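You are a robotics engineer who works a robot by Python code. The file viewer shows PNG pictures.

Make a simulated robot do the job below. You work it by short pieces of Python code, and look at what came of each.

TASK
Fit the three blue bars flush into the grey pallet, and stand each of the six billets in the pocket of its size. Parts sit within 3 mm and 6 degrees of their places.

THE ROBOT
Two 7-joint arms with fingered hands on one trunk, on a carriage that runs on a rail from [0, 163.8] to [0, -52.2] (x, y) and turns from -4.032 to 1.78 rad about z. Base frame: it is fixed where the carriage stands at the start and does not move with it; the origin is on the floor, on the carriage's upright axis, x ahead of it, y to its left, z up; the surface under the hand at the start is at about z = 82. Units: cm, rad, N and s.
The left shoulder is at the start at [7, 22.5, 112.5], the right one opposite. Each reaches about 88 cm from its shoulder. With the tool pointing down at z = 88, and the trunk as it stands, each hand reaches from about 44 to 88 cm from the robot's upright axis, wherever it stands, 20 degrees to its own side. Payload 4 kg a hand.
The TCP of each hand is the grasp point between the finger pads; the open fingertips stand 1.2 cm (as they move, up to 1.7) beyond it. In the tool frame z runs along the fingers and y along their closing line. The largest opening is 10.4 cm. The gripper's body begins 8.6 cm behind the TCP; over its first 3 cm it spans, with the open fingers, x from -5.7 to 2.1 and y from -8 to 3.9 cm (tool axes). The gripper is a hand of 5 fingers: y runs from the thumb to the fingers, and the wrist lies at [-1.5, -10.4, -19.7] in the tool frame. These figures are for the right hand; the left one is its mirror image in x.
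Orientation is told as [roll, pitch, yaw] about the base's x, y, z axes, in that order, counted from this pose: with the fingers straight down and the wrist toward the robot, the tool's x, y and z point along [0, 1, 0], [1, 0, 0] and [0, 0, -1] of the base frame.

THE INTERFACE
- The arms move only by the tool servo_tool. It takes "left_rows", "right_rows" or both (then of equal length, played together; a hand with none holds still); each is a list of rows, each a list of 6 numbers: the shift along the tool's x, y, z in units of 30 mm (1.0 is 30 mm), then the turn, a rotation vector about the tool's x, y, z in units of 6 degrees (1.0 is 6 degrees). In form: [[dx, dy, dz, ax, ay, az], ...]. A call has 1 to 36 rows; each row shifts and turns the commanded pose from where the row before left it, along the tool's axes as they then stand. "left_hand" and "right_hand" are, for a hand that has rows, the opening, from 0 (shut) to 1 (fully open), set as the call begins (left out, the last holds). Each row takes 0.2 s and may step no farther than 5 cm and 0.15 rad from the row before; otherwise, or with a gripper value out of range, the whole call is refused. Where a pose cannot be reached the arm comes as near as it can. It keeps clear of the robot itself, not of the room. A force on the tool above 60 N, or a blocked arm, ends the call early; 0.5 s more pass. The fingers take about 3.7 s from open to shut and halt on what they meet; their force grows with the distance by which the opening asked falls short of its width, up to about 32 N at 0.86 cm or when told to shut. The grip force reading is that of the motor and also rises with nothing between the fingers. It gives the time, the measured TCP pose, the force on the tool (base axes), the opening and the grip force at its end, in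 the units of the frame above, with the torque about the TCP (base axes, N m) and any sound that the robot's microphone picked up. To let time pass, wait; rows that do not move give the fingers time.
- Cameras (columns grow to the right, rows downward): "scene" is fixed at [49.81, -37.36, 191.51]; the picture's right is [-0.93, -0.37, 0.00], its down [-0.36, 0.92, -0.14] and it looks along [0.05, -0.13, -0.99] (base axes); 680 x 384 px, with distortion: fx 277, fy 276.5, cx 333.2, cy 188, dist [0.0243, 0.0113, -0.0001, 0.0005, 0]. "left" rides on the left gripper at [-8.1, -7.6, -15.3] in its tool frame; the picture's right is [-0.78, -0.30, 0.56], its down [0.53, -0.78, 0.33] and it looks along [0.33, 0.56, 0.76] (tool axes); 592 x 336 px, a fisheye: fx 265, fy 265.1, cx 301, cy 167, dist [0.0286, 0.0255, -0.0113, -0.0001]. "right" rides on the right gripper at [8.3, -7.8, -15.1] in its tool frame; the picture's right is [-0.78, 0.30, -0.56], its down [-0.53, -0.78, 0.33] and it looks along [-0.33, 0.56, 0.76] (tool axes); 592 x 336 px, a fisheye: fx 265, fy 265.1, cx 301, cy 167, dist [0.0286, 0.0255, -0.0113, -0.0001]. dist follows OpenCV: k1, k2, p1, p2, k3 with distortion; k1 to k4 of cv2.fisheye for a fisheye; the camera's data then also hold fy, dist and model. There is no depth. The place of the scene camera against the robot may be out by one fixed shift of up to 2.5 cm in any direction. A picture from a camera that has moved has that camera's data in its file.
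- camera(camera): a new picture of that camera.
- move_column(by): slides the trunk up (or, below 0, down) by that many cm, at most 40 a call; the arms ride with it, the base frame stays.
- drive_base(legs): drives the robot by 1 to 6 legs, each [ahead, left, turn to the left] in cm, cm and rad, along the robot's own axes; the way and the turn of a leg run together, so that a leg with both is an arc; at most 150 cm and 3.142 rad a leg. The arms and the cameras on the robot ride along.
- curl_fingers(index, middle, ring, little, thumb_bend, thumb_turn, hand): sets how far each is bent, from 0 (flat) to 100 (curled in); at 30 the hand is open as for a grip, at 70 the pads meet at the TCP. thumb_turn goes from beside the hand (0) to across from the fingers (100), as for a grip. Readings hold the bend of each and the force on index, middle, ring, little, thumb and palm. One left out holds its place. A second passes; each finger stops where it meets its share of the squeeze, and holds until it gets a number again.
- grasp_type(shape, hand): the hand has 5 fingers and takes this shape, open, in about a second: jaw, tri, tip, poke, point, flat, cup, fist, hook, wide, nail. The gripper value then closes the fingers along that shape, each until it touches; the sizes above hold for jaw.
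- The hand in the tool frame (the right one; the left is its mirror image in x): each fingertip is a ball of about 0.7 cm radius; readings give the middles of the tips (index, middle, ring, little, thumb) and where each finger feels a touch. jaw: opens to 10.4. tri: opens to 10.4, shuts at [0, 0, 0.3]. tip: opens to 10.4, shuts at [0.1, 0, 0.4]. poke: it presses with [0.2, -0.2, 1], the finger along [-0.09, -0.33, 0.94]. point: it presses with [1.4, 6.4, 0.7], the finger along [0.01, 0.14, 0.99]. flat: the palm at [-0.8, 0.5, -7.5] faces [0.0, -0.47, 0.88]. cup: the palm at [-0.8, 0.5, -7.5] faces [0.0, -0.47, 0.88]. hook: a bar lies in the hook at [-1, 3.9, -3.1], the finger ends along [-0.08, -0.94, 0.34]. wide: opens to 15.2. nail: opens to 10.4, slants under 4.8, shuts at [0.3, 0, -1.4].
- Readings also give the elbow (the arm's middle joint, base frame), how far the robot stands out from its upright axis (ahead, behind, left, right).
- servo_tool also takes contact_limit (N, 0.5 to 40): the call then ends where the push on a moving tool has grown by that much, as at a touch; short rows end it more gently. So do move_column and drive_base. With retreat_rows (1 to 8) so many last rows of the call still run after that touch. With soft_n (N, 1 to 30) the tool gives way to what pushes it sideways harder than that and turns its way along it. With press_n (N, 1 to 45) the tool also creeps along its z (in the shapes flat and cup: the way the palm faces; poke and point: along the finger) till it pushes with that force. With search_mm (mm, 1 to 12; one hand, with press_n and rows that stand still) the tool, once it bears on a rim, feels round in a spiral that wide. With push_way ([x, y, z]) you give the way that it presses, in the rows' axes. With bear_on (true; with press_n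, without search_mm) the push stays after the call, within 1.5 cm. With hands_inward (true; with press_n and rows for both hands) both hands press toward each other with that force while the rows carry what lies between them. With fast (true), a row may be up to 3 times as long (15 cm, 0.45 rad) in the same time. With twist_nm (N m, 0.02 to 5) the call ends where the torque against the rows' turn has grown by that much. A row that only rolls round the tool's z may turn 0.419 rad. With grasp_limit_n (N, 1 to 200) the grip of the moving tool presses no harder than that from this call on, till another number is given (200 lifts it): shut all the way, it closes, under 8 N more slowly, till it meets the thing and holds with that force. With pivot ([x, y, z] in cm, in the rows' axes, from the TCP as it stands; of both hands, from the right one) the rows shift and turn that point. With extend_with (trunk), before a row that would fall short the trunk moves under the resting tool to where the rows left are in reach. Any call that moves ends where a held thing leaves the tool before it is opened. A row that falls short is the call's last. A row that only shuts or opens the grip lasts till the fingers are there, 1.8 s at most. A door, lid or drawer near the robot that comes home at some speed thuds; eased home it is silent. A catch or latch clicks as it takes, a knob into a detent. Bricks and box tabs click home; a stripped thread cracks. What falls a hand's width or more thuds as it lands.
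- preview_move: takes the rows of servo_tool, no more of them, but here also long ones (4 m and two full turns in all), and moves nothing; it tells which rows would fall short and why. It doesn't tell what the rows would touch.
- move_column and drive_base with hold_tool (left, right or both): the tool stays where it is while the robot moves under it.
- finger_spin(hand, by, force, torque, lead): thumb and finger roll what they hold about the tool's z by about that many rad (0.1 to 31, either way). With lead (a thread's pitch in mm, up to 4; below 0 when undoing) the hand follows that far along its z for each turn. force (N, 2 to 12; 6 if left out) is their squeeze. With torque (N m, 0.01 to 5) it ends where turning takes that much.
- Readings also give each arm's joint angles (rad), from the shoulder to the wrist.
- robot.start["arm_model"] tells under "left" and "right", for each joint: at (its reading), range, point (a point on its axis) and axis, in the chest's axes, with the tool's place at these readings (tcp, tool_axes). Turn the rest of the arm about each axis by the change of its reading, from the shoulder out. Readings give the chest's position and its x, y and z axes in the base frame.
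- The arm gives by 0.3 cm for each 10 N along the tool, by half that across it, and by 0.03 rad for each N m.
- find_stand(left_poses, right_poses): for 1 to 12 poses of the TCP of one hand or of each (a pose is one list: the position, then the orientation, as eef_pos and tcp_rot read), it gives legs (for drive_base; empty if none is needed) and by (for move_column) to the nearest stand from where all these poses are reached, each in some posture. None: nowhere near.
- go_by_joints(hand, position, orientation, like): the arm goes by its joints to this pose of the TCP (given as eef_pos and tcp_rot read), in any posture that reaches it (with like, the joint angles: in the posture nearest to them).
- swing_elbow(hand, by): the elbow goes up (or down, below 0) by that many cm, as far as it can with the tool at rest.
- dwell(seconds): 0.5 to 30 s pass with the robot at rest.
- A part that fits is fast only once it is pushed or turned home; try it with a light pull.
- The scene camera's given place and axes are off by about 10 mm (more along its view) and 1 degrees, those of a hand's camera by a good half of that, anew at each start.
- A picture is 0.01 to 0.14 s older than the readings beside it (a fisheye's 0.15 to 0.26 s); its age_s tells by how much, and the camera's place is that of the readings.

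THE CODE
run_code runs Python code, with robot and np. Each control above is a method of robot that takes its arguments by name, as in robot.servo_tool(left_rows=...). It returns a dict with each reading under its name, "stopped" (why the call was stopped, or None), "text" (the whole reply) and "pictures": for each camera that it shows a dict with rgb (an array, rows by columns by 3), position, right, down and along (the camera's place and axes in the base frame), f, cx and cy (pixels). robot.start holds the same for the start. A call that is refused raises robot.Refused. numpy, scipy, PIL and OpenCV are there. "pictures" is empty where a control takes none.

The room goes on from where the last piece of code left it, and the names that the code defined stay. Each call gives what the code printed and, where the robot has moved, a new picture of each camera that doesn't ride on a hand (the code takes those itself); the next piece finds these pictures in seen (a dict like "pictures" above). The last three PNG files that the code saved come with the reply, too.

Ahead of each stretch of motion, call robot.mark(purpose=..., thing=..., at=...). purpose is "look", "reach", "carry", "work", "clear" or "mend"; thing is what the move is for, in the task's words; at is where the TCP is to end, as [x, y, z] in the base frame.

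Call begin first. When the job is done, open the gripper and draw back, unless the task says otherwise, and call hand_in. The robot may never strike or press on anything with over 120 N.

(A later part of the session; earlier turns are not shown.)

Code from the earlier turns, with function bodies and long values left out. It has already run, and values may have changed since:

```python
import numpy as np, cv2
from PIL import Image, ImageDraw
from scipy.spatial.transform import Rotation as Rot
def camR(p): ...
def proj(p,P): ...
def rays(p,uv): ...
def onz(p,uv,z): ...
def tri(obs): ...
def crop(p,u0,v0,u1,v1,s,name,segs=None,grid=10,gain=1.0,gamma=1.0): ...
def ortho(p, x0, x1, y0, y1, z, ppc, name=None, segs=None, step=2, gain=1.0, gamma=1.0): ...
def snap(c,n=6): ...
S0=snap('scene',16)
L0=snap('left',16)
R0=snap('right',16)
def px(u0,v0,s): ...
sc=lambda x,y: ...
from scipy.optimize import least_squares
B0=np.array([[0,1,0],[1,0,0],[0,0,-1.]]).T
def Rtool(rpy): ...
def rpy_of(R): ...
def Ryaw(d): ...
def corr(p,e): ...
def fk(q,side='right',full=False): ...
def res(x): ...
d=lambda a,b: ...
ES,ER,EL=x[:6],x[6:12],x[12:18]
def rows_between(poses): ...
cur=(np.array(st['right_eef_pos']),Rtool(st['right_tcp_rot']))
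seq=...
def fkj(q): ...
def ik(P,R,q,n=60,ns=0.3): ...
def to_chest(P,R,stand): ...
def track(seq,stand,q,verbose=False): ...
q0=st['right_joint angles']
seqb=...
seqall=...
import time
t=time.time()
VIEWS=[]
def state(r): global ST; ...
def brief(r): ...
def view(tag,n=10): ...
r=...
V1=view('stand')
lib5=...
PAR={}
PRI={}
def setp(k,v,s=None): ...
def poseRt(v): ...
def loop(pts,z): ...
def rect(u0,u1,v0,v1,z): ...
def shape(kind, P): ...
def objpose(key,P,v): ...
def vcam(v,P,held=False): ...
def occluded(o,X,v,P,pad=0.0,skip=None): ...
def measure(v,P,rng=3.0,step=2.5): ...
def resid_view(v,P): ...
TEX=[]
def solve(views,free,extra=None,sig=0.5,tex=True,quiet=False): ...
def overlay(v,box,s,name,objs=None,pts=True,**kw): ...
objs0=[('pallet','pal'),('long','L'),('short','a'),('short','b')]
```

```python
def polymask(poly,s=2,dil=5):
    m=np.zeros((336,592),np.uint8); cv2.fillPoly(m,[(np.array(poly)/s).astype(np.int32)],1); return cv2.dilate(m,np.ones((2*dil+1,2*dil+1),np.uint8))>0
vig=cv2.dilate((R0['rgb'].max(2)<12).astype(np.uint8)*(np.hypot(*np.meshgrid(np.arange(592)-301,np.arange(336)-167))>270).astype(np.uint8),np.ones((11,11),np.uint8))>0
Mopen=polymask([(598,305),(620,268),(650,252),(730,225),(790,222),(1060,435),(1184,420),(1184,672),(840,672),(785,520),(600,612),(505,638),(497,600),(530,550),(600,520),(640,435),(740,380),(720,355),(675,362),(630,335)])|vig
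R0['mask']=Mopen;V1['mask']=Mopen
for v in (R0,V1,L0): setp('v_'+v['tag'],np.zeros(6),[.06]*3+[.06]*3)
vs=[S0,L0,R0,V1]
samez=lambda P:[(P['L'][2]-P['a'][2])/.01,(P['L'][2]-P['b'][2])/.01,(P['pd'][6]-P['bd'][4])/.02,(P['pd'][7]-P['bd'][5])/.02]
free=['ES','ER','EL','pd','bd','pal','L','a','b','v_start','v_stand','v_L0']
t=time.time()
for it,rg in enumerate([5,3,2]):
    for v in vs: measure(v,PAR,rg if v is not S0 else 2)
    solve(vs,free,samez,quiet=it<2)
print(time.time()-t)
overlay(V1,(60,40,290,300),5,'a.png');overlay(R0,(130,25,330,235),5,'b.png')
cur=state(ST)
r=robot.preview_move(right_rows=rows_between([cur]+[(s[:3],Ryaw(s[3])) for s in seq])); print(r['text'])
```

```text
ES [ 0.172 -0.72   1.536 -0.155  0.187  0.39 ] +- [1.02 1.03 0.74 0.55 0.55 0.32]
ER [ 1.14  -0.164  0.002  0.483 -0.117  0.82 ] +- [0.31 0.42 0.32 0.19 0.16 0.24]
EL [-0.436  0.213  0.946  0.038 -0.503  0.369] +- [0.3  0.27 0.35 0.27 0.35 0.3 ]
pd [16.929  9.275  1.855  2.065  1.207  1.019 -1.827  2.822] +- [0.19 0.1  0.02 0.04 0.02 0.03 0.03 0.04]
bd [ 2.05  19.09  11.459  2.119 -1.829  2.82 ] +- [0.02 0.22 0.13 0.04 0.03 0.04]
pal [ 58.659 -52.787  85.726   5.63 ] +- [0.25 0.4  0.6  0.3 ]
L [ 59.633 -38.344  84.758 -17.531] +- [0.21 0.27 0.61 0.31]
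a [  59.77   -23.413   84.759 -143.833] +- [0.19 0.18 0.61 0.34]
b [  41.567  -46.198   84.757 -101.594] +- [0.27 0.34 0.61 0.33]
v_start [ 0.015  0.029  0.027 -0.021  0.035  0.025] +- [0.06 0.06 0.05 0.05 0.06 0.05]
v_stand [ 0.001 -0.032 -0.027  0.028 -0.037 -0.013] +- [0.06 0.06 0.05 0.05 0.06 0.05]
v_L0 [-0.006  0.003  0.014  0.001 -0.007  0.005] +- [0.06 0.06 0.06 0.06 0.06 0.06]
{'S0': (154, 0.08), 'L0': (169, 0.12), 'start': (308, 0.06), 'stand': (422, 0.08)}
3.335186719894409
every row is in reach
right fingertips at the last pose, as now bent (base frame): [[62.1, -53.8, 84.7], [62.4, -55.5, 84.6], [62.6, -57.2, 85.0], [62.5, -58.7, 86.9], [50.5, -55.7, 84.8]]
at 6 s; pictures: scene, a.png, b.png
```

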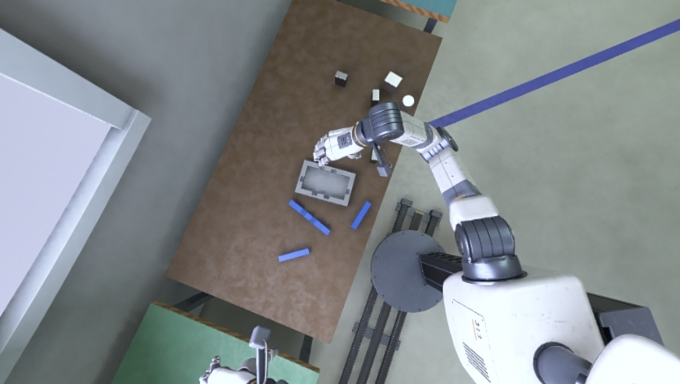

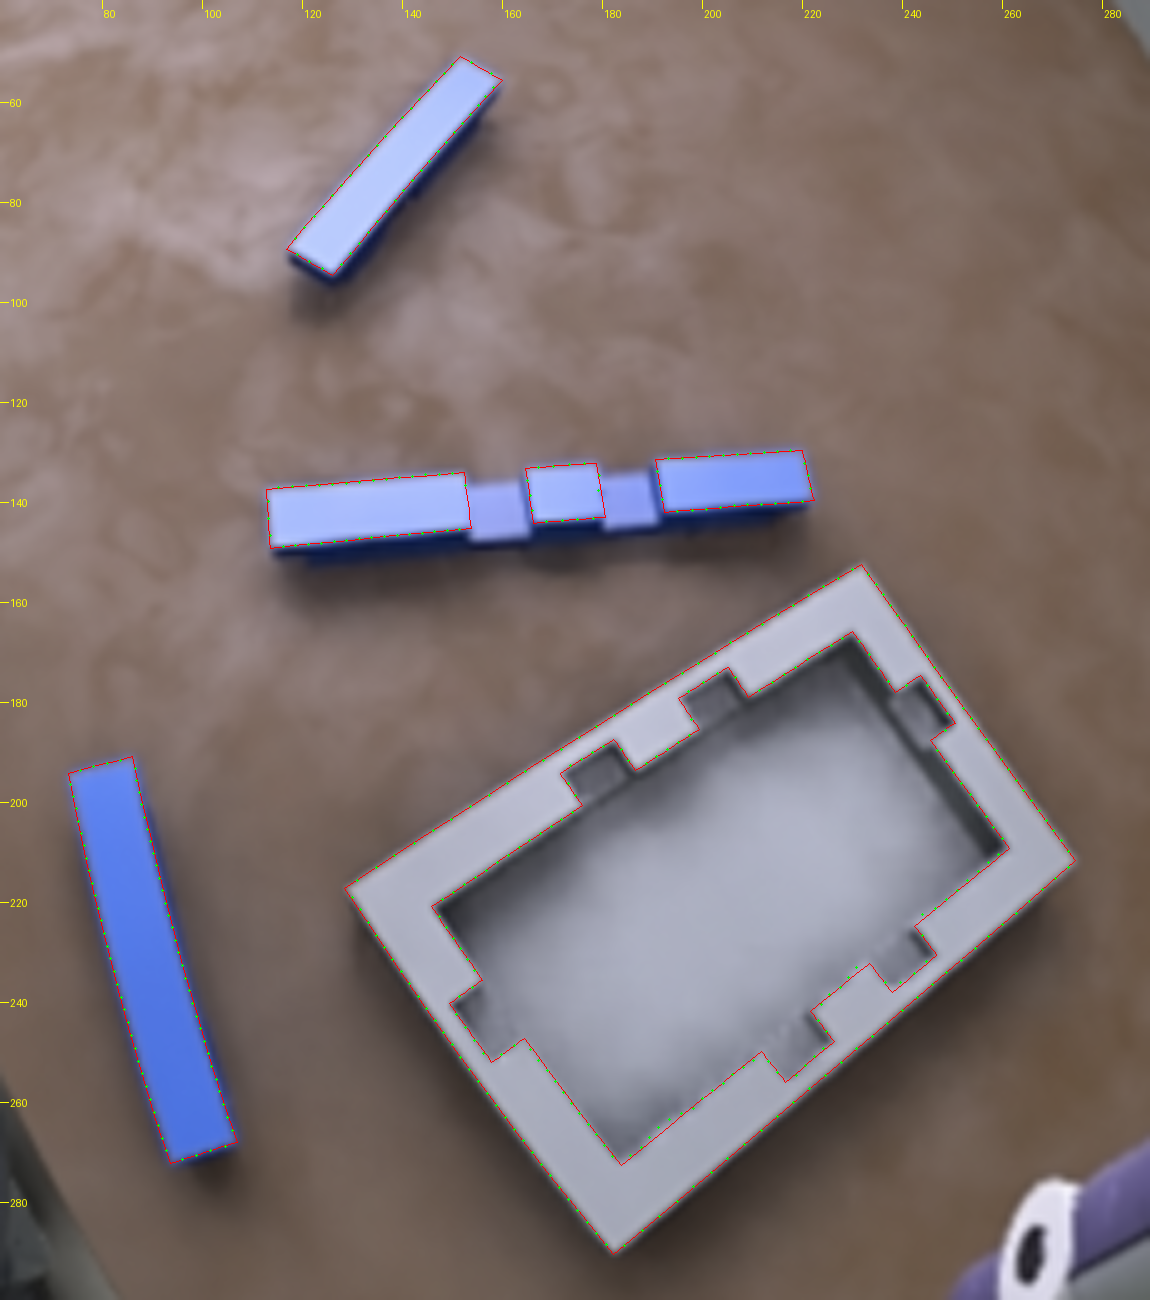

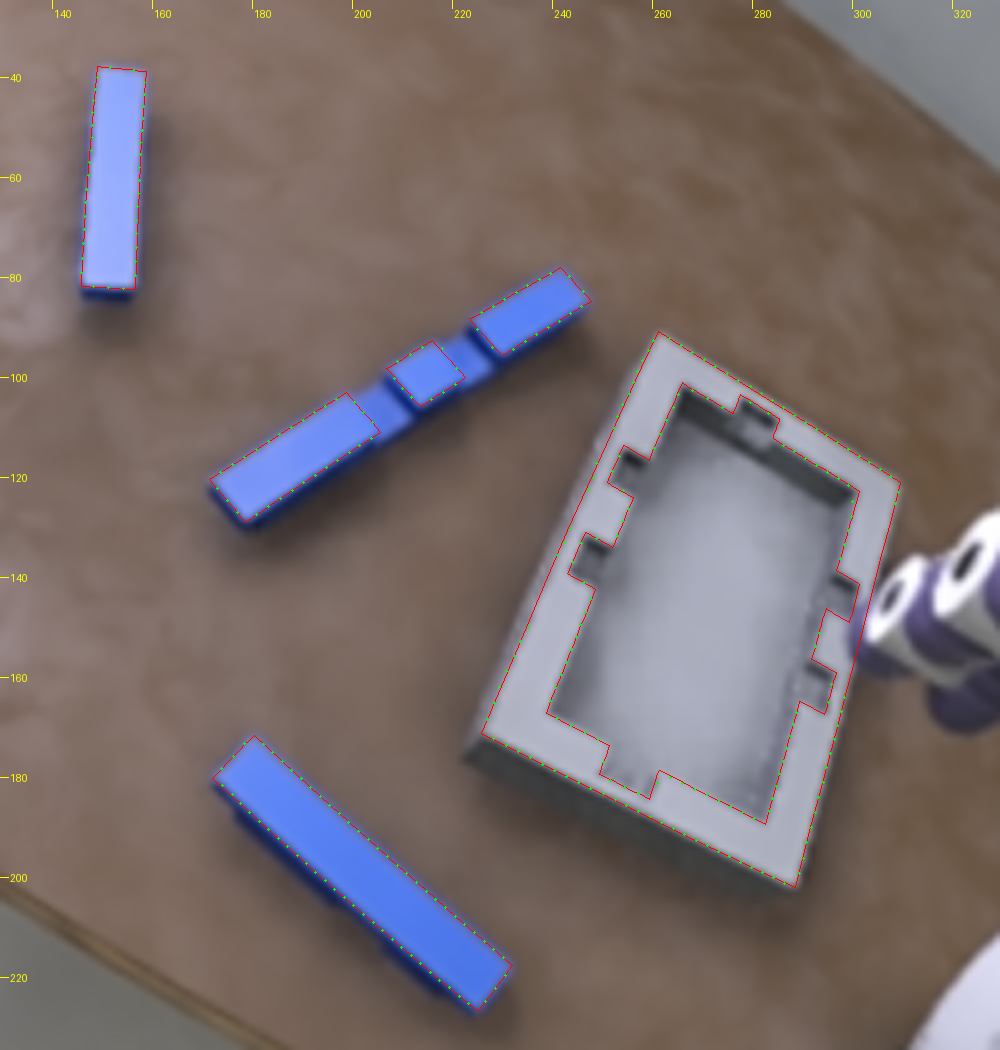

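```python
lib6=r'''
from scipy.spatial.transform import Slerp
def yawvec(p,R,near=None):
    Rh=R@B0.T; y=np.degrees(np.arctan2(Rh[1,0]-Rh[0,1],Rh[0,0]+Rh[1,1]))
    if near is not None: y=near+(y-near+180)%360-180
    w=np.degrees(Rot.from_matrix(Rot.from_euler('z',-y,degrees=True).as_matrix()@Rh).as_rotvec())
    return np.r_[p,y,w[0],w[1]]
def vec2pose(w):
    R,t=poseRt(w); return t,R@B0
def here(): return yawvec(*state(ST),near=45)
def plan(wps,vmax=3.2,wmax=7.0,blend=4.0,start=None,nmin=2):
    Wp=[here() if start is None else start]+[np.r_[w,np.zeros(6-len(w))] for w in wps]
    pts=[Wp[0]]
    for i in range(1,len(Wp)-1):
        a,b,c=Wp[i-1],Wp[i],Wp[i+1]
        fa=min(.5,blend/max(1e-6,np.linalg.norm((a-b)[:3])));fc=min(.5,blend/max(1e-6,np.linalg.norm((c-b)[:3])))
        A=b+(a-b)*fa;Cc=b+(c-b)*fc
        for t in np.linspace(0,1,12): pts.append((1-t)**2*A+2*t*(1-t)*b+t*t*Cc)
    pts.append(Wp[-1]);pts=np.array(pts);d=np.diff(pts,axis=0)
    s=np.r_[0,np.cumsum(np.maximum(np.linalg.norm(d[:,:3],axis=1)/vmax,np.linalg.norm(d[:,3:],axis=1)/wmax)+1e-9)]
    n=nmin
    while True:
        k=np.arange(n)+.5; vel=np.minimum(1,np.minimum(k/2.5,(n-k)/3.0))
        if vel.sum()>=s[-1]: break
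        n+=1
    u=np.r_[0,np.cumsum(vel)]/vel.sum()*s[-1]
    tr=np.stack([np.interp(u,s,pts[:,j]) for j in range(6)],1)
    return rows_between([vec2pose(w) for w in tr]),tr
def go(wps,hand=None,vmax=3.2,wmax=7.0,blend=4.0,hold=0,nmin=2,check=True,**kw):
    rows,tr=plan(wps,vmax,wmax,blend,nmin=nmin); rows+=[[0.]*6]*hold
    assert len(rows)<=36,len(rows)
    if check:
        pv=robot.preview_move(right_rows=rows)
        if 'every row is in reach' not in pv['text']: print(pv['text']); raise RuntimeError('not in reach')
    if hand is not None: kw['right_hand']=float(hand)
    r=robot.servo_tool(right_rows=rows,**kw); brief(r); print('   rows',len(rows),'err',(yawvec(*state(r),near=tr[-1][3])-tr[-1]).round(2)); return r
'''
exec(lib6)
def local(key,u,v,z=0):
    R,t=poseRt(PAR[key]); return R@np.array([u,v,z])+t
g=local('L',0.25,0)
robot.mark(purpose='reach',thing='long blue bar',at=[float(g[0]),float(g[1]),84.3])
r=robot.grasp_type(shape='tri',hand='right'); brief(r)
r=go([(g[0],g[1],90.5,PAR['L'][3]+90)],hand=0.47)
V2=view('aboveL'); V2['objs']=list(objs0); overlay(V2,(0,0,592,336),2,'a.png')
```

```text
t 7.3 stop None pos [55.67, -57.2, 110.68] rot [ 0.    0.   31.17] F [-0.5, 0.7, -0.1] T [-0.03, 0.01, 0.03] open 10.21 gf 0.0
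   q [-0.218, 0.894, 1.007, 2.178, 1.232, -1.824, 0.01] ff [0.0, 0.0, 0.1, 0.0, 0.0, 0.0] tips [[0.89, 5.84, 0.27], [-0.86, 5.86, 0.37], [-2.49, -0.61, -5.29], [-3.68, -0.96, -5.34], [-0.03, -5.92, 0.18]]
t 10.2 stop None pos [59.73, -38.47, 90.49] rot [-0.11  0.23 72.54] F [-0.1, 0.2, 0.6] T [-0.01, -0.03, 0.02] open 4.87 gf 0.1
   q [0.044, 0.84, 0.059, 1.845, 1.204, -1.285, -0.553] ff [0.0, 0.0, 0.0, 0.0, 0.0, 0.0] tips [[0.79, 3.11, 0.4], [-0.93, 3.24, 0.4], [-2.53, -0.72, -5.61], [-3.63, -0.8, -6.12], [-0.01, -3.26, 0.42]]
    right joints allow a turn about the tool's z of [2.618, -2.793]
   rows 12 err [-0.14 -0.05 -0.01  0.07 -0.11  0.23]
at 10 s; pictures: scene, a.png
```

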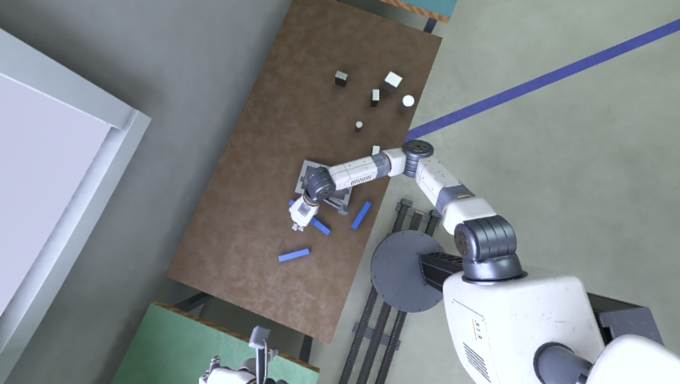

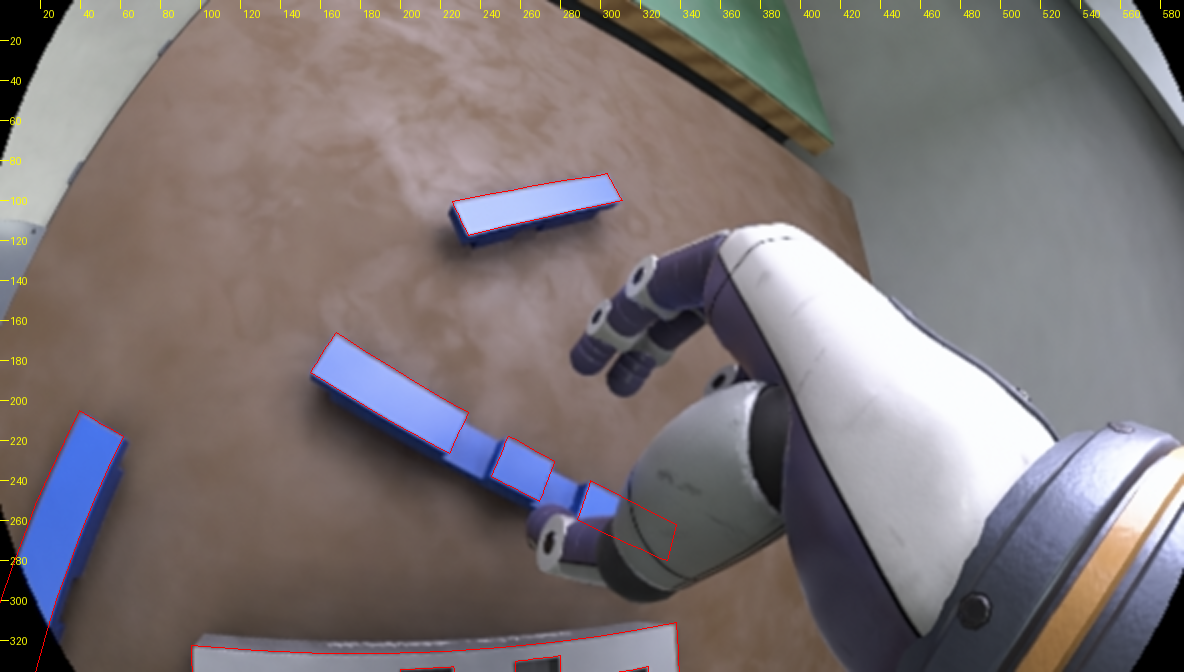

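```python
lib5=lib5.replace("im=v['rgb']; out=[]; lum=im.mean(2)","im=(255*(v['rgb']/255.)**GAM).astype(np.float32); out=[]").replace("v.get('thr',9)","v.get('thr',7)").replace("cv2.remap(im.astype(np.float32),pp","cv2.remap(im,pp").replace("PAR={};PRI={}\n","").replace("TEX=[]\n","")
exec(lib5)
palm=[(730,225),(790,222),(1060,435),(1184,420),(1184,672),(840,672),(785,520)]
M47=polymask([(568,355),(590,305),(640,255)]+palm+[(650,603),(535,575),(525,520),(545,503),(615,515),(635,440),(700,395),(690,345),(625,398)])|vig
V2['mask']=M47; setp('v_aboveL',np.zeros(6),[.06]*3+[.06]*3)
vs=[S0,L0,R0,V1,V2]; free=['ES','ER','EL','pd','bd','bias','pal','L','a','b','v_start','v_stand','v_L0','v_aboveL']
for GAM in (1.0,2.2):
  for it,rg in enumerate([3,2]):
    for v in vs: measure(v,PAR,rg if v is V2 else 2)
    solve(vs,free,samez,quiet=it<1)
def prof(key,kind,side,h):
    bw,Ll,Ls,nw,n1,n2=PAR['bd']; vL=PAR['pd'][5]; e=1.25
    if kind=='short': a=Ls/2; P=[(-a,0),(-a,-h/2),(-a+e,-h/2),(-a+e,-h),(vL-nw/2,-h),(vL-nw/2,-h/2),(vL+nw/2,-h/2),(vL+nw/2,-h),(a-e,-h),(a-e,-h/2),(a,-h/2),(a,0)]
    else: a=Ll/2; P=[(-a,0),(-a,-h/2),(-a+e,-h/2),(-a+e,-h),(a-e,-h),(a-e,-h/2),(a,-h/2),(a,0),(n2+nw/2,0),(n2+nw/2,-h/2),(n2-nw/2,-h/2),(n2-nw/2,0),(n1+nw/2,0),(n1+nw/2,-h/2),(n1-nw/2,-h/2),(n1-nw/2,0)]
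    X=[local(key,u,side*bw/2,z) for u,z in P]; return list(zip(X[:-1],X[1:]))
c=vcam(V2,PAR)
crop(c,145,155,325,275,6,'a.png',segs=prof('L','long',-1,2.0),gamma=.7)
crop(c,210,75,320,135,10,'b.png',segs=prof('a','short',1,2.0),gamma=.7)
crop(vcam(R0,PAR),160,150,310,240,7,'c.png',segs=prof('b','short',-1,2.0)+[(local('pal',-10.3,-6.5,-3),local('pal',-10.3,6.5,-3))],gamma=.7)
print(proj(c,V2['tcp']+V2['tips']@V2['Rt'].T)*2)
```

```text
ES [ 0.278 -0.912  1.394 -0.217  0.106  0.361] +- [1.01 1.02 0.45 0.55 0.54 0.29]
ER [ 1.263 -0.094  0.089  0.486 -0.252  0.828] +- [0.22 0.17 0.29 0.17 0.12 0.2 ]
EL [-0.557  0.197  1.026  0.089 -0.46   0.427] +- [0.29 0.25 0.35 0.25 0.35 0.26]
pd [17.055  9.386  1.77   2.147  1.193  1.031 -1.838  2.828] +- [0.07 0.04 0.02 0.04 0.02 0.04 0.02 0.03]
bd [ 1.967 19.027 11.431  2.189 -1.846  2.824] +- [0.02 0.08 0.05 0.03 0.02 0.03]
bias [0.233 0.13 ] +- [0.05 0.05]
pal [ 58.745 -52.876  85.537   5.628] +- [0.16 0.14 0.39 0.26]
L [ 59.712 -38.367  84.544 -17.576] +- [0.13 0.12 0.39 0.27]
a [  59.887  -23.352   84.546 -143.835] +- [0.12 0.13 0.39 0.28]
b [  41.614  -46.244   84.542 -101.611] +- [0.11 0.11 0.39 0.28]
v_start [ 0.013  0.023  0.002 -0.016  0.039  0.015] +- [0.05 0.06 0.05 0.05 0.05 0.05]
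v_stand [ 0.003 -0.006  0.02   0.035 -0.025  0.01 ] +- [0.05 0.05 0.04 0.05 0.05 0.05]
v_L0 [-0.008  0.003  0.015  0.001 -0.007  0.006] +- [0.06 0.06 0.06 0.06 0.06 0.06]
v_aboveL [ 0.002 -0.019 -0.021 -0.012 -0.018 -0.013] +- [0.06 0.06 0.06 0.05 0.06 0.05]
{'S0': (150, 0.07), 'L0': (166, 0.16), 'start': (307, 0.06), 'stand': (419, 0.08), 'aboveL': (263, 0.07)}
ES [ 0.253 -0.901  1.453 -0.219  0.125  0.37 ] +- [1.01 1.02 0.45 0.55 0.54 0.29]
ER [ 1.221 -0.102  0.112  0.445 -0.236  0.805] +- [0.22 0.17 0.29 0.16 0.12 0.2 ]
EL [-0.526  0.17   0.956  0.084 -0.539  0.478] +- [0.29 0.25 0.34 0.25 0.34 0.26]
pd [17.021  9.352  1.786  2.116  1.19   1.021 -1.833  2.838] +- [0.07 0.04 0.02 0.04 0.02 0.04 0.02 0.03]
bd [ 1.959 19.033 11.414  2.156 -1.839  2.836] +- [0.02 0.08 0.05 0.02 0.02 0.03]
bias [-0.022 -0.041] +- [0.05 0.05]
pal [ 58.73  -52.865  85.516   5.617] +- [0.16 0.14 0.39 0.26]
L [ 59.701 -38.367  84.493 -17.586] +- [0.13 0.12 0.39 0.27]
a [  59.874  -23.349   84.495 -143.873] +- [0.12 0.13 0.39 0.28]
b [  41.605  -46.243   84.49  -101.626] +- [0.11 0.11 0.39 0.28]
v_start [ 0.016  0.023 -0.    -0.01   0.04   0.015] +- [0.05 0.06 0.05 0.05 0.05 0.05]
v_stand [-0.    -0.009  0.02   0.033 -0.024  0.013] +- [0.05 0.05 0.04 0.05 0.05 0.05]
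v_L0 [-0.007  0.003  0.014  0.001 -0.008  0.007] +- [0.06 0.06 0.06 0.06 0.06 0.06]
v_aboveL [ 0.001 -0.016 -0.018 -0.017 -0.019 -0.017] +- [0.06 0.06 0.06 0.05 0.06 0.05]
{'S0': (151, 0.08), 'L0': (167, 0.1), 'start': (309, 0.06), 'stand': (421, 0.07), 'aboveL': (262, 0.06)}
[[584.96833323 364.16373001]
 [620.65842766 383.52276528]
 [746.47415355 465.66805085]
 [783.12300462 479.89076312]
 [546.44736515 529.1171321 ]]
at 10 s; pictures: a.png, b.png, c.png
```

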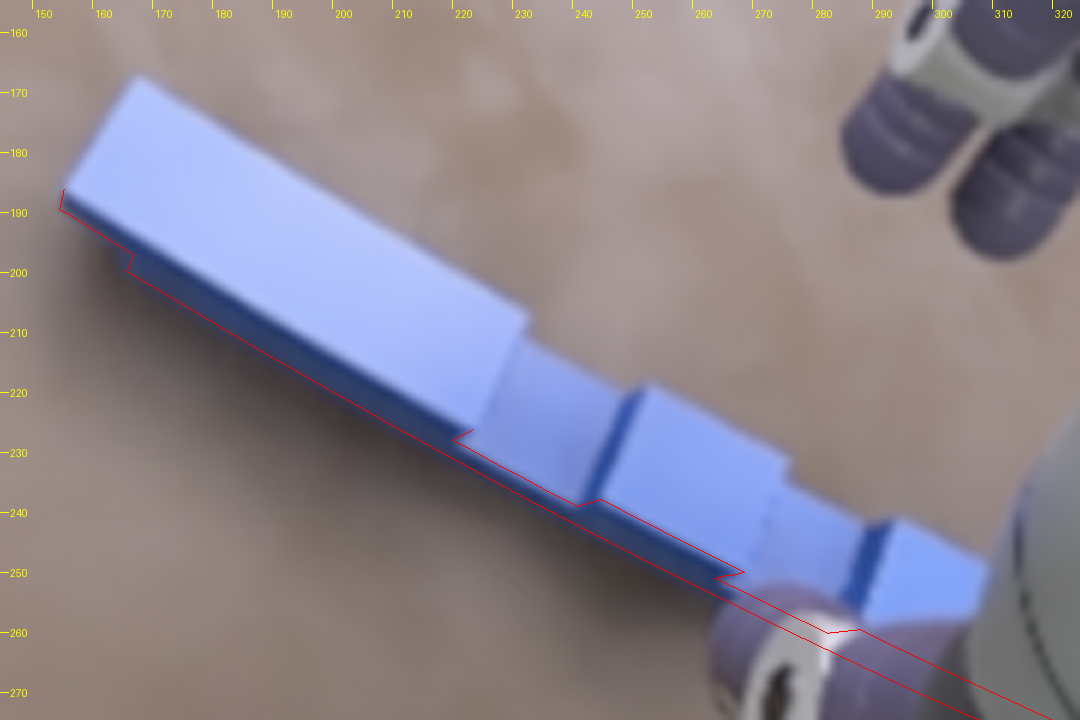

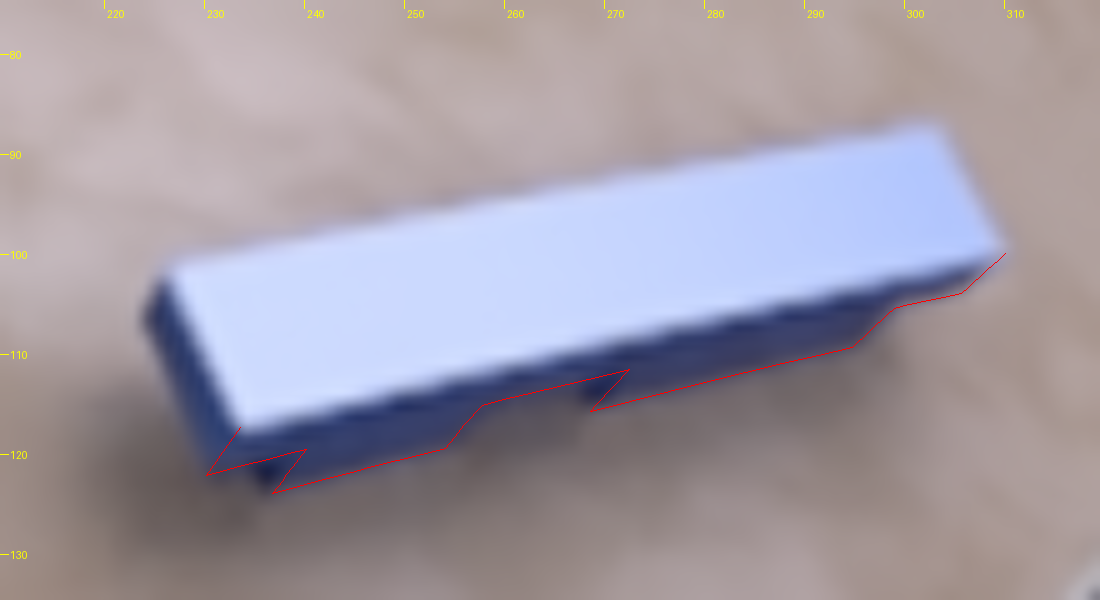

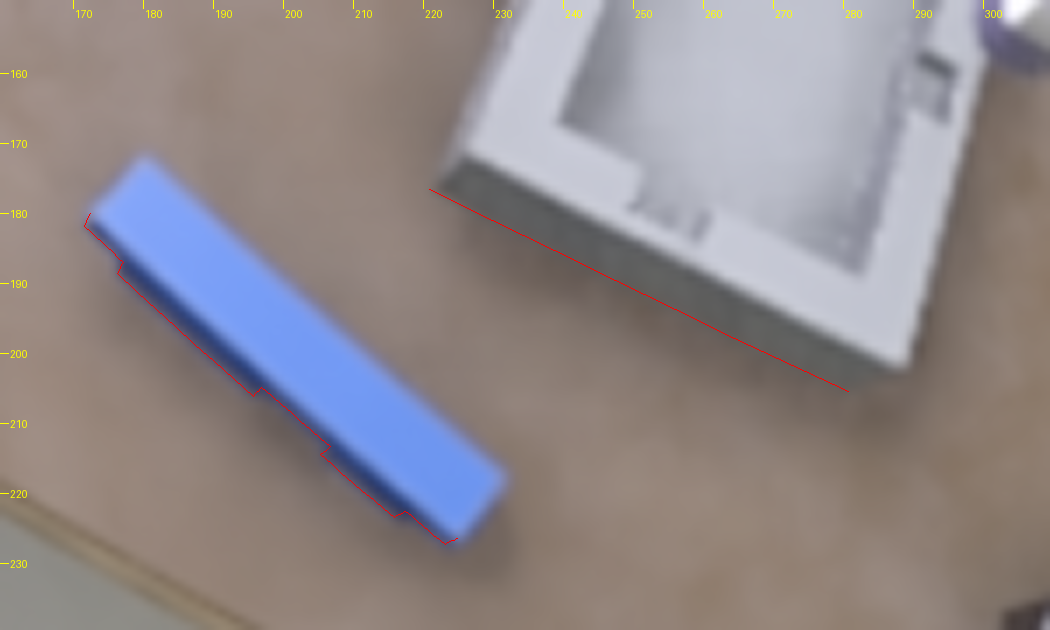

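```python
PAR['hd']=np.array([2.0,3.0,2.0])
def tipedge(v,i,c0,a0,a1,r0=8.5):
    im=(255*(v['rgb']/255.)**2.2).astype(np.float32); out=[]
    for a in np.radians(np.linspace(a0,a1,14)):
        s=np.arange(r0-4,r0+4.01,.25); d=np.array([np.cos(a),np.sin(a)]); pp=np.array(c0)+s[:,None]*d
        pr=cv2.remap(im,pp[None,:,0].astype(np.float32),pp[None,:,1].astype(np.float32),cv2.INTER_LINEAR)[0]
        g=np.zeros(len(s)); g[3:-3]=np.linalg.norm(pr[:-6]-pr[6:],axis=1); k=np.argmax(g[4:-4])+4
        gg=np.maximum(g[k-4:k+5]-.6*g[k],0); out.append(c0+d*(gg*s[k-4:k+5]).sum()/gg.sum())
    out=np.array(out); s=least_squares(lambda x:np.linalg.norm(out-x[:2],axis=1)-x[2],np.r_[c0,r0],loss='soft_l1',f_scale=.3)
    X=v['tcp']+v['Rt']@v['tips'][i]; c=vcam(v,PAR,True)
    print(v['tag'],i,s.x.round(2),'proj',proj(c,X)[0].round(2),'rad',round(s.x[2]/265*np.linalg.norm(X-c['position']),3),np.abs(s.fun).mean().round(2))
    return out,s.x
T=[(V2,0,(293.4,178.4),40,200),(V2,1,(311.7,189.2),30,190),(V2,4,(273.2,262.9),170,290,10.5),(V1,0,(307,152),60,220),(V1,4,(259,305),140,260,10)]
ims=[]
for t_ in T:
    o,x=tipedge(*t_); v=t_[0]; u0,v0=int(t_[2][0])-22,int(t_[2][1])-22
    I=crop(v,u0,v0,u0+44,v0+44,9,None,gamma=.7); D=ImageDraw.Draw(I); f=lambda u,w:((u-u0+.5)*9-.5,(w-v0+.5)*9-.5)
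    for w in o: a,b=f(*w); D.ellipse([a-2,b-2,a+2,b+2],fill=(0,255,0))
    X=v['tcp']+v['Rt']@v['tips'][t_[1]]; c=vcam(v,PAR,True); a,b=f(*proj(c,X)[0]); rr=.7/np.linalg.norm(X-c['position'])*265*9
    D.ellipse([a-rr,b-rr,a+rr,b+rr],outline=(255,0,0)); ims.append(I)
I=Image.new('RGB',(396*3,396*2))
for i,m in enumerate(ims): I.paste(m,(396*(i%3),396*(i//3)))
I.save('a.png')
```

```text
aboveL 0 [293.7  178.14   9.4 ] proj [292.41 181.97] rad 0.719 0.07
aboveL 1 [311.67 189.01   9.29] proj [310.27 191.66] rad 0.735 0.07
aboveL 4 [274.62 263.52  12.1 ] proj [273.15 264.53] rad 0.833 0.2
stand 0 [307.22 154.18   6.81] proj [306.26 155.57] rad 0.561 0.48
stand 4 [258.56 301.62   9.56] proj [263.08 299.94] rad 0.637 0.4
at 10 s; pictures: a.png
```

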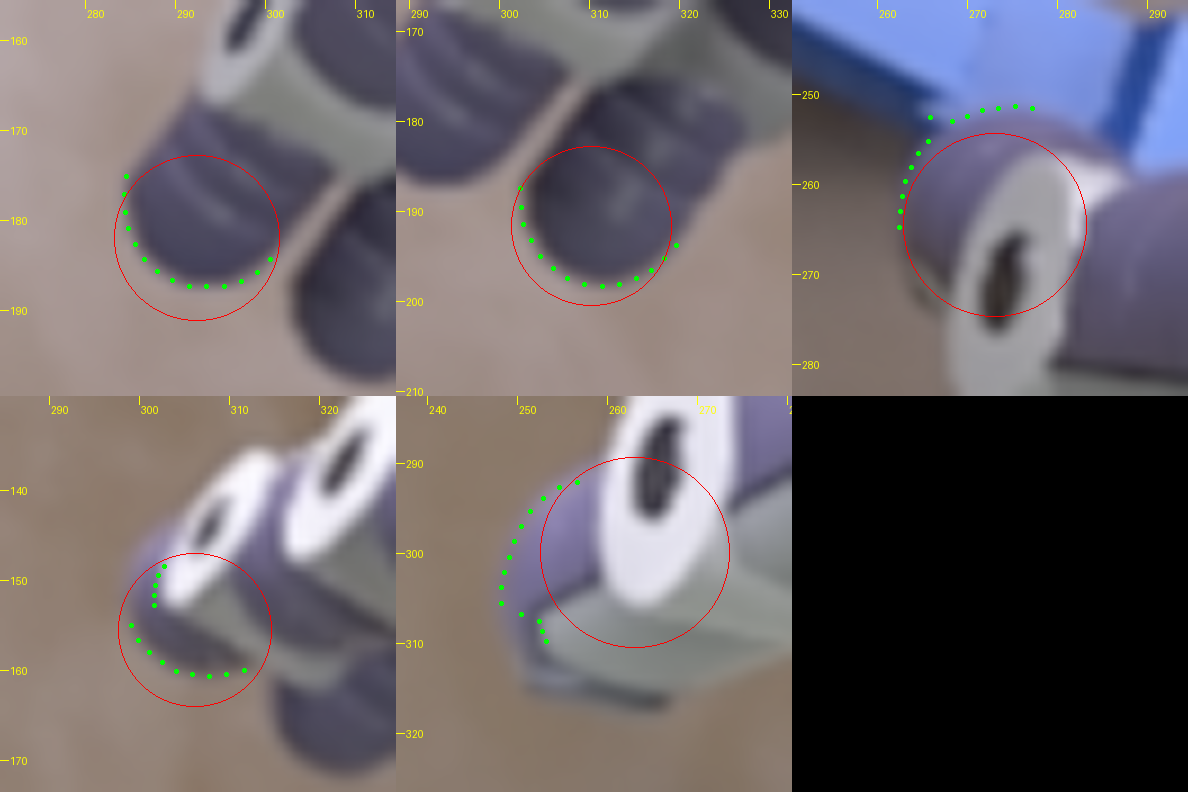

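```python
TIPS=[(V2,0,(293.7,178.14)),(V2,1,(311.67,189.01)),(V2,4,(274.3,263.2))]
def tipres(P):
    r=[]
    for v,i,uv in TIPS: r+=list((proj(vcam(v,P,True),v['tcp']+v['Rt']@v['tips'][i])[0]-uv)/1.2)
    return r
setp('bias',[0,0],.05)
solve(vs,free,lambda P:samez(P)+tipres(P)); print(np.round(tipres(PAR),2))
for v in VIEWS: print((v['position']-v['tcp'])@v['Rt'], (camR(v)@v['Rt']).round(4).ravel())
```

```text
ES [ 0.274 -0.936  1.549 -0.202  0.13   0.461] +- [1.01 1.01 0.28 0.54 0.54 0.25]
ER [ 1.103  0.098  0.311  0.419 -0.207  0.891] +- [0.06 0.08 0.17 0.14 0.11 0.17]
EL [-0.385  0.156  1.127  0.129 -0.555  0.576] +- [0.21 0.23 0.28 0.23 0.34 0.23]
pd [17.07   9.379  1.784  2.126  1.192  1.023 -1.838  2.845] +- [0.06 0.03 0.02 0.04 0.02 0.04 0.02 0.03]
bd [ 1.96  19.077 11.439  2.165 -1.843  2.843] +- [0.01 0.07 0.04 0.02 0.02 0.03]
bias [-0.006 -0.02 ] +- [0.04 0.03]
pal [ 58.753 -52.99   85.158   5.524] +- [0.13 0.07 0.21 0.21]
L [ 59.753 -38.459  84.133 -17.679] +- [0.11 0.07 0.21 0.22]
a [  59.952  -23.4     84.135 -143.966] +- [0.1  0.1  0.21 0.24]
b [  41.597  -46.326   84.131 -101.715] +- [0.09 0.07 0.21 0.24]
v_start [ 0.019 -0.     0.004  0.005  0.039  0.016] +- [0.05 0.05 0.05 0.05 0.05 0.05]
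v_stand [ 0.016 -0.007  0.009  0.03  -0.015  0.012] +- [0.05 0.05 0.04 0.05 0.05 0.05]
v_L0 [-0.005  0.002  0.016  0.002 -0.008  0.008] +- [0.06 0.06 0.06 0.06 0.06 0.06]
v_aboveL [-0.03  -0.018 -0.013 -0.019 -0.03  -0.014] +- [0.05 0.05 0.05 0.05 0.06 0.05]
{'S0': (151, 0.08), 'L0': (167, 0.1), 'start': (309, 0.06), 'stand': (421, 0.08), 'aboveL': (262, 0.06)}
[ 0.01  0.99  0.05  0.13  0.19 -0.42]
[  8.3647781   -7.70478614 -15.22608478] [-0.7768  0.2982 -0.5547 -0.5348 -0.7774  0.331  -0.3325  0.5538  0.7634]
[  8.46072238  -7.84325677 -15.08      ] [-0.775   0.2979 -0.5574 -0.5368 -0.7757  0.3319 -0.3335  0.5564  0.7611]
[  8.40418713  -7.67246582 -15.11626961] [-0.7771  0.2947 -0.5561 -0.5338 -0.7768  0.3342 -0.3335  0.5566  0.7609]
at 10 s; pictures: none, as the robot has not moved
```

```python
MT=np.array([8.34,-7.77,-15.13]); U,_,Vt=np.linalg.svd(sum(camR(v)@v['Rt'] for v in VIEWS)); MR=U@Vt
MLOG=[]
def campose(p):
    Rt=camR(p).T@MR; return np.array(p['position'])-Rt@MT,Rt
def state(r):
    global ST
    p=robot.camera(camera='right')['pictures']['right']
    if r is not ST:
        Rt=Rtool(r['right_tcp_rot']); MLOG.append(np.r_[(p['position']-np.array(r['right_eef_pos']))@Rt,np.degrees(Rot.from_matrix(MR.T@camR(p)@Rt).as_rotvec())])
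    ST=r; return campose(p)
def view(tag,n=10,objs=(),mask=None):
    p=snap('right',n); p['tag']=tag; p['tcp'],p['Rt']=campose(p); p['tips']=np.array(ST['right_fingertips']); VIEWS.append(p); p['objs']=list(objs)
    if mask is not None: p['mask']=mask
    setp('v_'+tag,np.zeros(6),[.03]*3+[.03]*3); return p
for v in VIEWS: v['tcp'],v['Rt']=campose(v); print(yawvec(v['tcp'],v['Rt']).round(2))
g=local('L',0.46,0); yw=PAR['L'][3]+90; print(g,yw)
robot.mark(purpose='reach',thing='long blue bar',at=[float(g[0]),float(g[1]),83.7])
r=go([(g[0],g[1],83.7,yw)],hand=0.33,vmax=1.5,contact_limit=8)
V3=view('atL',objs=objs0); overlay(V3,(0,0,592,336),2,'a.png')
```

```text
[ 34.57 -50.04 110.77  -0.    -0.01   0.08]
[ 55.59 -57.11 110.6   31.25  -0.09  -0.02]
[ 59.7  -38.34  90.49  72.45  -0.08   0.12]
[ 60.19081176 -38.59845637  84.13327394] 72.32140362513962
t 13.3 stop None pos [60.2, -38.65, 83.67] rot [ 0.11 -0.17 72.48] F [0.3, 1.0, 0.0] T [0.07, 0.02, 0.0] open 3.21 gf 0.0
   q [0.014, 0.77, 0.005, 1.702, 1.176, -1.166, -0.691] ff [0.1, 0.0, 0.0, 0.0, 0.0, 0.0] tips [[0.9, 2.4, 0.36], [-0.9, 2.43, 0.44], [-2.53, -0.72, -5.61], [-3.57, -0.78, -6.17], [0.05, -2.46, 0.25]]
    right joints allow a turn about the tool's z of [3.316, -2.793]
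   rows 8 err [-0.01  0.03  0.05  0.1   0.23 -0.28]
at 13 s; pictures: scene, a.png
```

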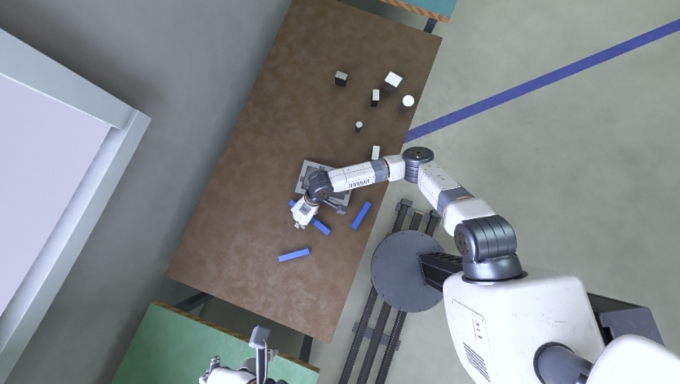

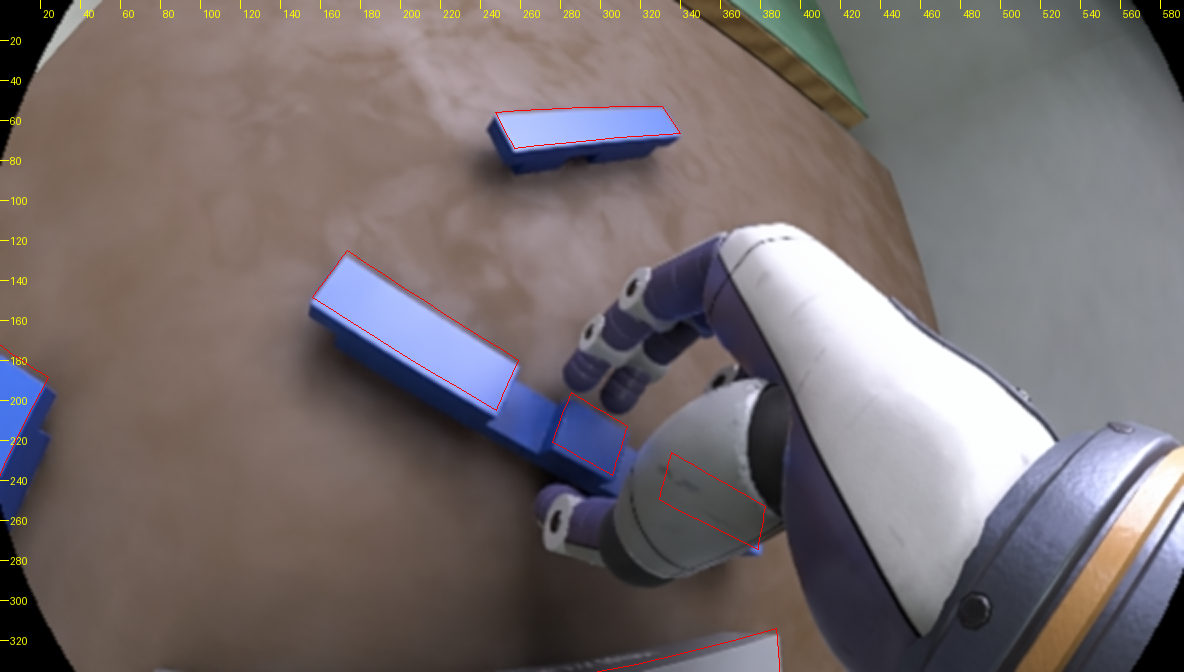

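```python
def avgpose(r,p):
    a,Ra=campose(p); b,Rb=np.array(r['right_eef_pos']),Rtool(r['right_tcp_rot'])
    return (a+b)/2,Rot.from_matrix([Ra,Rb]).mean().as_matrix()
def state(r):
    global ST
    p=robot.camera(camera='right')['pictures']['right']
    if r is not ST:
        Rt=Rtool(r['right_tcp_rot']); MLOG.append(np.r_[(p['position']-np.array(r['right_eef_pos']))@Rt,np.degrees(Rot.from_matrix(MR.T@camR(p)@Rt).as_rotvec())])
    ST=r; return avgpose(r,p)
def view(tag,n=10,objs=(),mask=None):
    p=snap('right',n); p['tag']=tag; p['tcp'],p['Rt']=avgpose(ST,p); p['position']=p['tcp']+p['Rt']@MT; p['right'],p['down'],p['along']=MR@p['Rt'].T
    p['tips']=np.array(ST['right_fingertips']); VIEWS.append(p); p['objs']=list(objs)
    if mask is not None: p['mask']=mask
    setp('v_'+tag,np.zeros(6),[.05]*3+[.07]*3); return p
for v in VIEWS: setp('v_'+v['tag'],np.zeros(6),[.06]*3+[.09]*3)
V3['mask']=polymask([(562,375),(580,325),(635,268)]+palm+[(650,588),(545,552),(533,500),(550,483),(608,495),(635,440),(700,395),(690,345),(620,415)])|vig
vs=[S0,L0,R0,V1,V2,V3]; free+=['v_atL']
for rg in (3,2):
    measure(V3,PAR,rg); solve(vs,free,lambda P:samez(P)+tipres(P),quiet=rg>2)
print(local('L',.46,0),here())
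r=robot.servo_tool(right_rows=[[0]*6],right_hand=0.0,grasp_limit_n=20); brief(r)
V4=view('gripL',objs=objs0); overlay(V4,(140,100,400,320),5,'a.png'); print(np.round(MLOG,2))
```

```text
ES [ 0.254 -0.917  1.797 -0.202  0.107  0.343] +- [1.01 1.01 0.26 0.54 0.54 0.25]
ER [ 1.096  0.014  0.423  0.455 -0.232  0.757] +- [0.06 0.08 0.16 0.14 0.1  0.17]
EL [-0.293  0.214  1.217  0.067 -0.539  0.44 ] +- [0.2  0.22 0.28 0.23 0.34 0.23]
pd [17.025  9.357  1.777  2.121  1.19   1.02  -1.834  2.84 ] +- [0.05 0.03 0.01 0.04 0.02 0.04 0.02 0.03]
bd [ 1.951 19.031 11.394  2.142 -1.839  2.838] +- [0.01 0.06 0.04 0.02 0.02 0.02]
bias [-0.001 -0.017] +- [0.03 0.03]
pal [ 58.795 -52.936  85.195   5.64 ] +- [0.13 0.07 0.19 0.21]
L [ 59.758 -38.44   84.157 -17.527] +- [0.1  0.07 0.18 0.22]
a [  59.915  -23.432   84.158 -143.823] +- [0.1  0.09 0.18 0.23]
b [  41.671  -46.324   84.154 -101.598] +- [0.09 0.07 0.18 0.23]
v_start [ 0.007  0.013  0.005 -0.001  0.07   0.024] +- [0.05 0.05 0.05 0.07 0.07 0.06]
v_stand [ 0.01   0.014  0.01   0.032 -0.027  0.018] +- [0.05 0.05 0.04 0.06 0.07 0.06]
v_L0 [-0.004  0.003  0.018  0.001 -0.008  0.006] +- [0.06 0.06 0.06 0.06 0.06 0.06]
v_aboveL [-0.015  0.043 -0.072 -0.055 -0.044 -0.048] +- [0.04 0.04 0.04 0.06 0.07 0.06]
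v_atL [ 0.02  -0.075  0.057  0.044 -0.004  0.028] +- [0.04 0.04 0.04 0.06 0.07 0.06]
{'S0': (151, 0.08), 'L0': (167, 0.1), 'start': (309, 0.06), 'stand': (421, 0.07), 'aboveL': (262, 0.06), 'atL': (198, 0.06)}
[ 60.19616769 -38.57849351  84.15662037] [ 60.19041331 -38.61138714  83.71212916  72.45112392   0.17336964  -0.22514545]
t 14.8 stop None pos [60.2, -38.66, 83.65] rot [ 0.11 -0.17 72.42] F [0.3, -0.6, -0.2] T [-0.02, 0.01, -0.03] open 1.27 gf 19.4
   q [0.014, 0.77, 0.007, 1.702, 1.176, -1.164, -0.691] ff [11.2, 8.7, 0.0, 0.1, 19.7, 0.0] tips [[1.02, 1.27, 0.32], [-0.94, 1.28, 0.4], [-2.49, -0.75, -5.93], [-3.56, -0.74, -6.49], [0.03, -1.59, 0.24]]
    left_mean force [0.06, 0.01, -0.03]
    right_mean force [0.06, 0.3, 0.34]
    right_touch [[1.02, 0.74, 0.4], [-0.9, 0.94, 0.4], None, None, [0.03, -1.17, 0.25]]
    right joints allow a turn about the tool's z of [3.316, -2.793]
[[  8.36  -7.72 -15.22   0.11  -0.12  -0.06]
 [  8.35  -7.73 -15.23   0.12  -0.12  -0.04]]
at 15 s; pictures: scene, a.png
```

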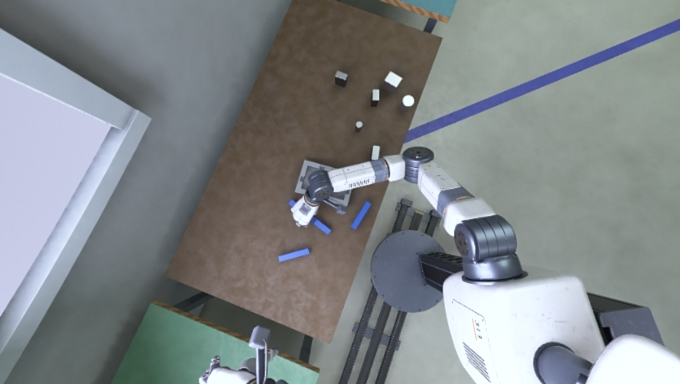

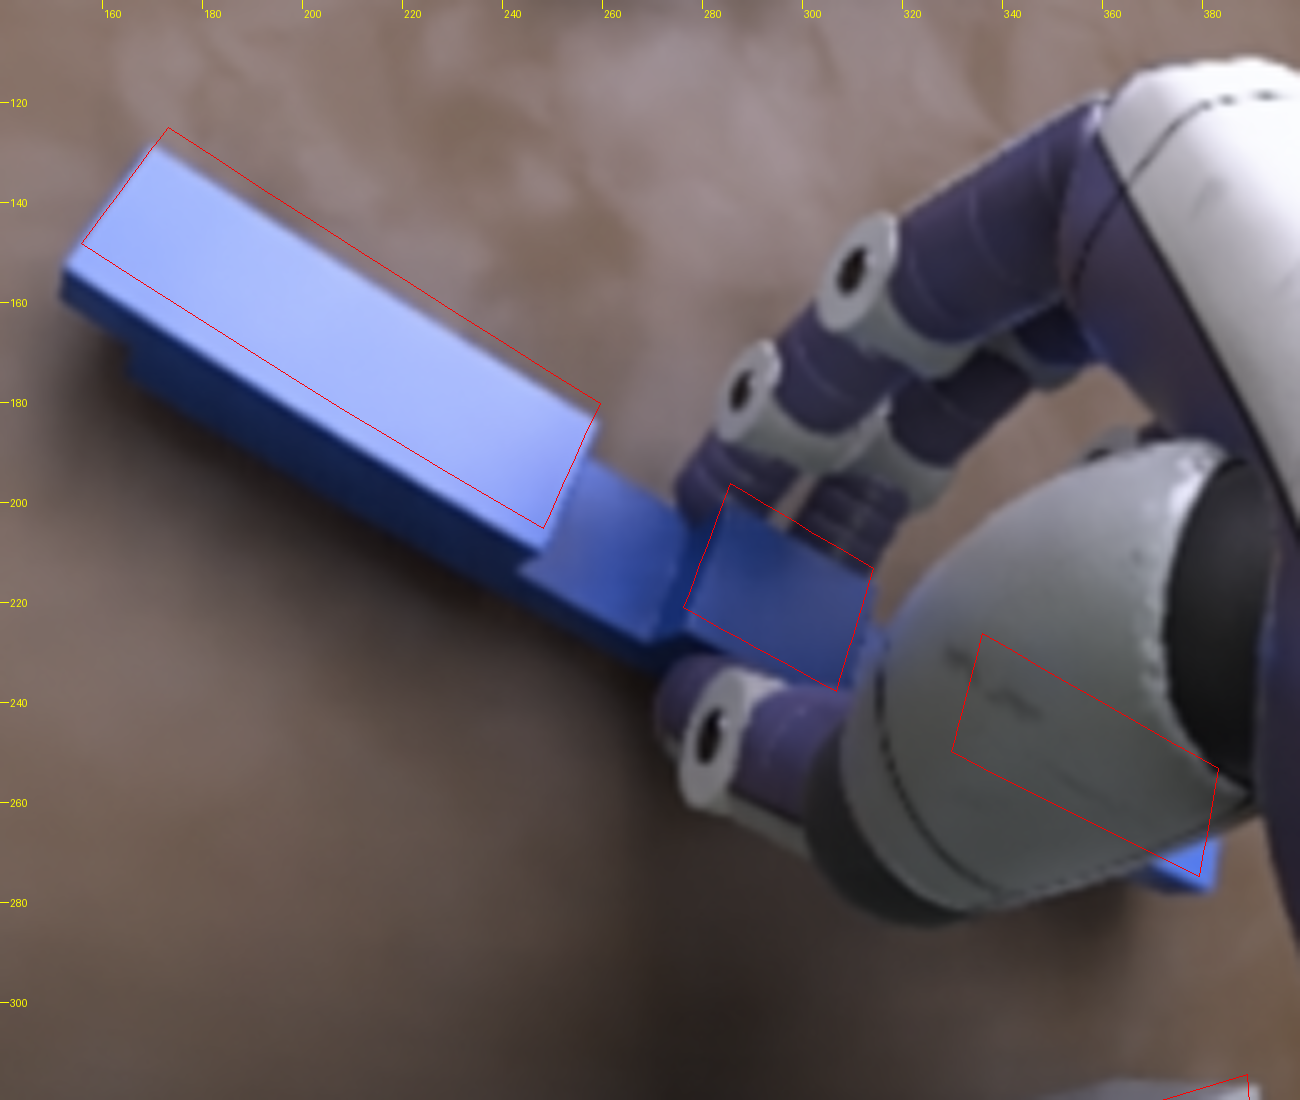

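```python
def cropmask(polys,u0,v0,s,dil=3):
    m=np.zeros((336,592),np.uint8)
    for p in polys: cv2.fillPoly(m,[np.round(np.array(p)/s+[u0,v0]).astype(np.int32)],1)
    return cv2.dilate(m,np.ones((2*dil+1,2*dil+1),np.uint8))>0
Mpalm=polymask([(705,300)]+palm+[(775,385)],dil=2)|vig
Mbar=cropmask([[(672,490),(720,370),(830,225),(1100,90),(1300,400),(1300,775),(1100,880),(930,928),(810,850),(690,805),(655,700),(690,655),(860,690),(900,600),(1080,440),(1060,390),(990,410),(880,570),(790,535),(700,520)]],140,100,5,2)|Mpalm
V4['mask']=Mbar; V4['objs']=[('pallet','pal'),('long','L1'),('short','a'),('short','b')]; V4['thr']=4
setp('L1',np.r_[local('L',0,-.2),PAR['L'][3],0,0],[1,1,.03,3,1,.2])
for rg in (4,2):
    measure(V4,PAR,rg); solve([V4],['L1','v_gripL'],quiet=rg>2)
def truetool(v):
    # tool pose that goes with the fitted pose of the camera
    c=vcam(v,PAR); h=vcam(v,PAR,True); dR=camR(c).T@camR(h)
    return c['position']+dR@(v['tcp']-h['position']),dR@v['Rt']
def toheld(key,v,hk,sig):
    R,t=poseRt(PAR[key]); p,Rt=truetool(v); Rh=Rt@B0.T
    setp(hk,yawvec(Rh.T@(t-p),Rh.T@R@B0),sig); print(hk,PAR[hk].round(2))
def toolfor(hk,objvec,near=45):
    Ro,to=poseRt(objvec); R,t=poseRt(PAR[hk]); Rh=Ro@R.T
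    return yawvec(to-Rh@t,Rh@B0,near)
toheld('L1',V4,'h_L',[.2,.2,.05,1,2,1])
tgt=lambda u,v,z,dy=0,key='pal':np.r_[local(key,u,v,z),PAR[key][3]+dy]
print(toolfor('h_L',tgt(0,PAR['pd'][5],0)))
overlay(V4,(140,100,400,320),5,'a.png')
```

```text
L1 [ 59.685 -38.621  84.169 -16.914  -0.658  -0.08 ] +- [0.01 0.01 0.02 0.1  0.48 0.15]
v_gripL [-0.074 -0.034  0.2    0.061 -0.03   0.01 ] +- [0.02 0.02 0.01 0.04 0.05 0.04]
{'gripL': (193, 0.06)}
h_L [ -0.28   0.46   0.65 -89.35  -0.93  -0.3 ]
[ 59.12302332 -51.59257498  84.5438655   94.99354168   0.30636208  -0.92268631]
at 15 s; pictures: a.png
```

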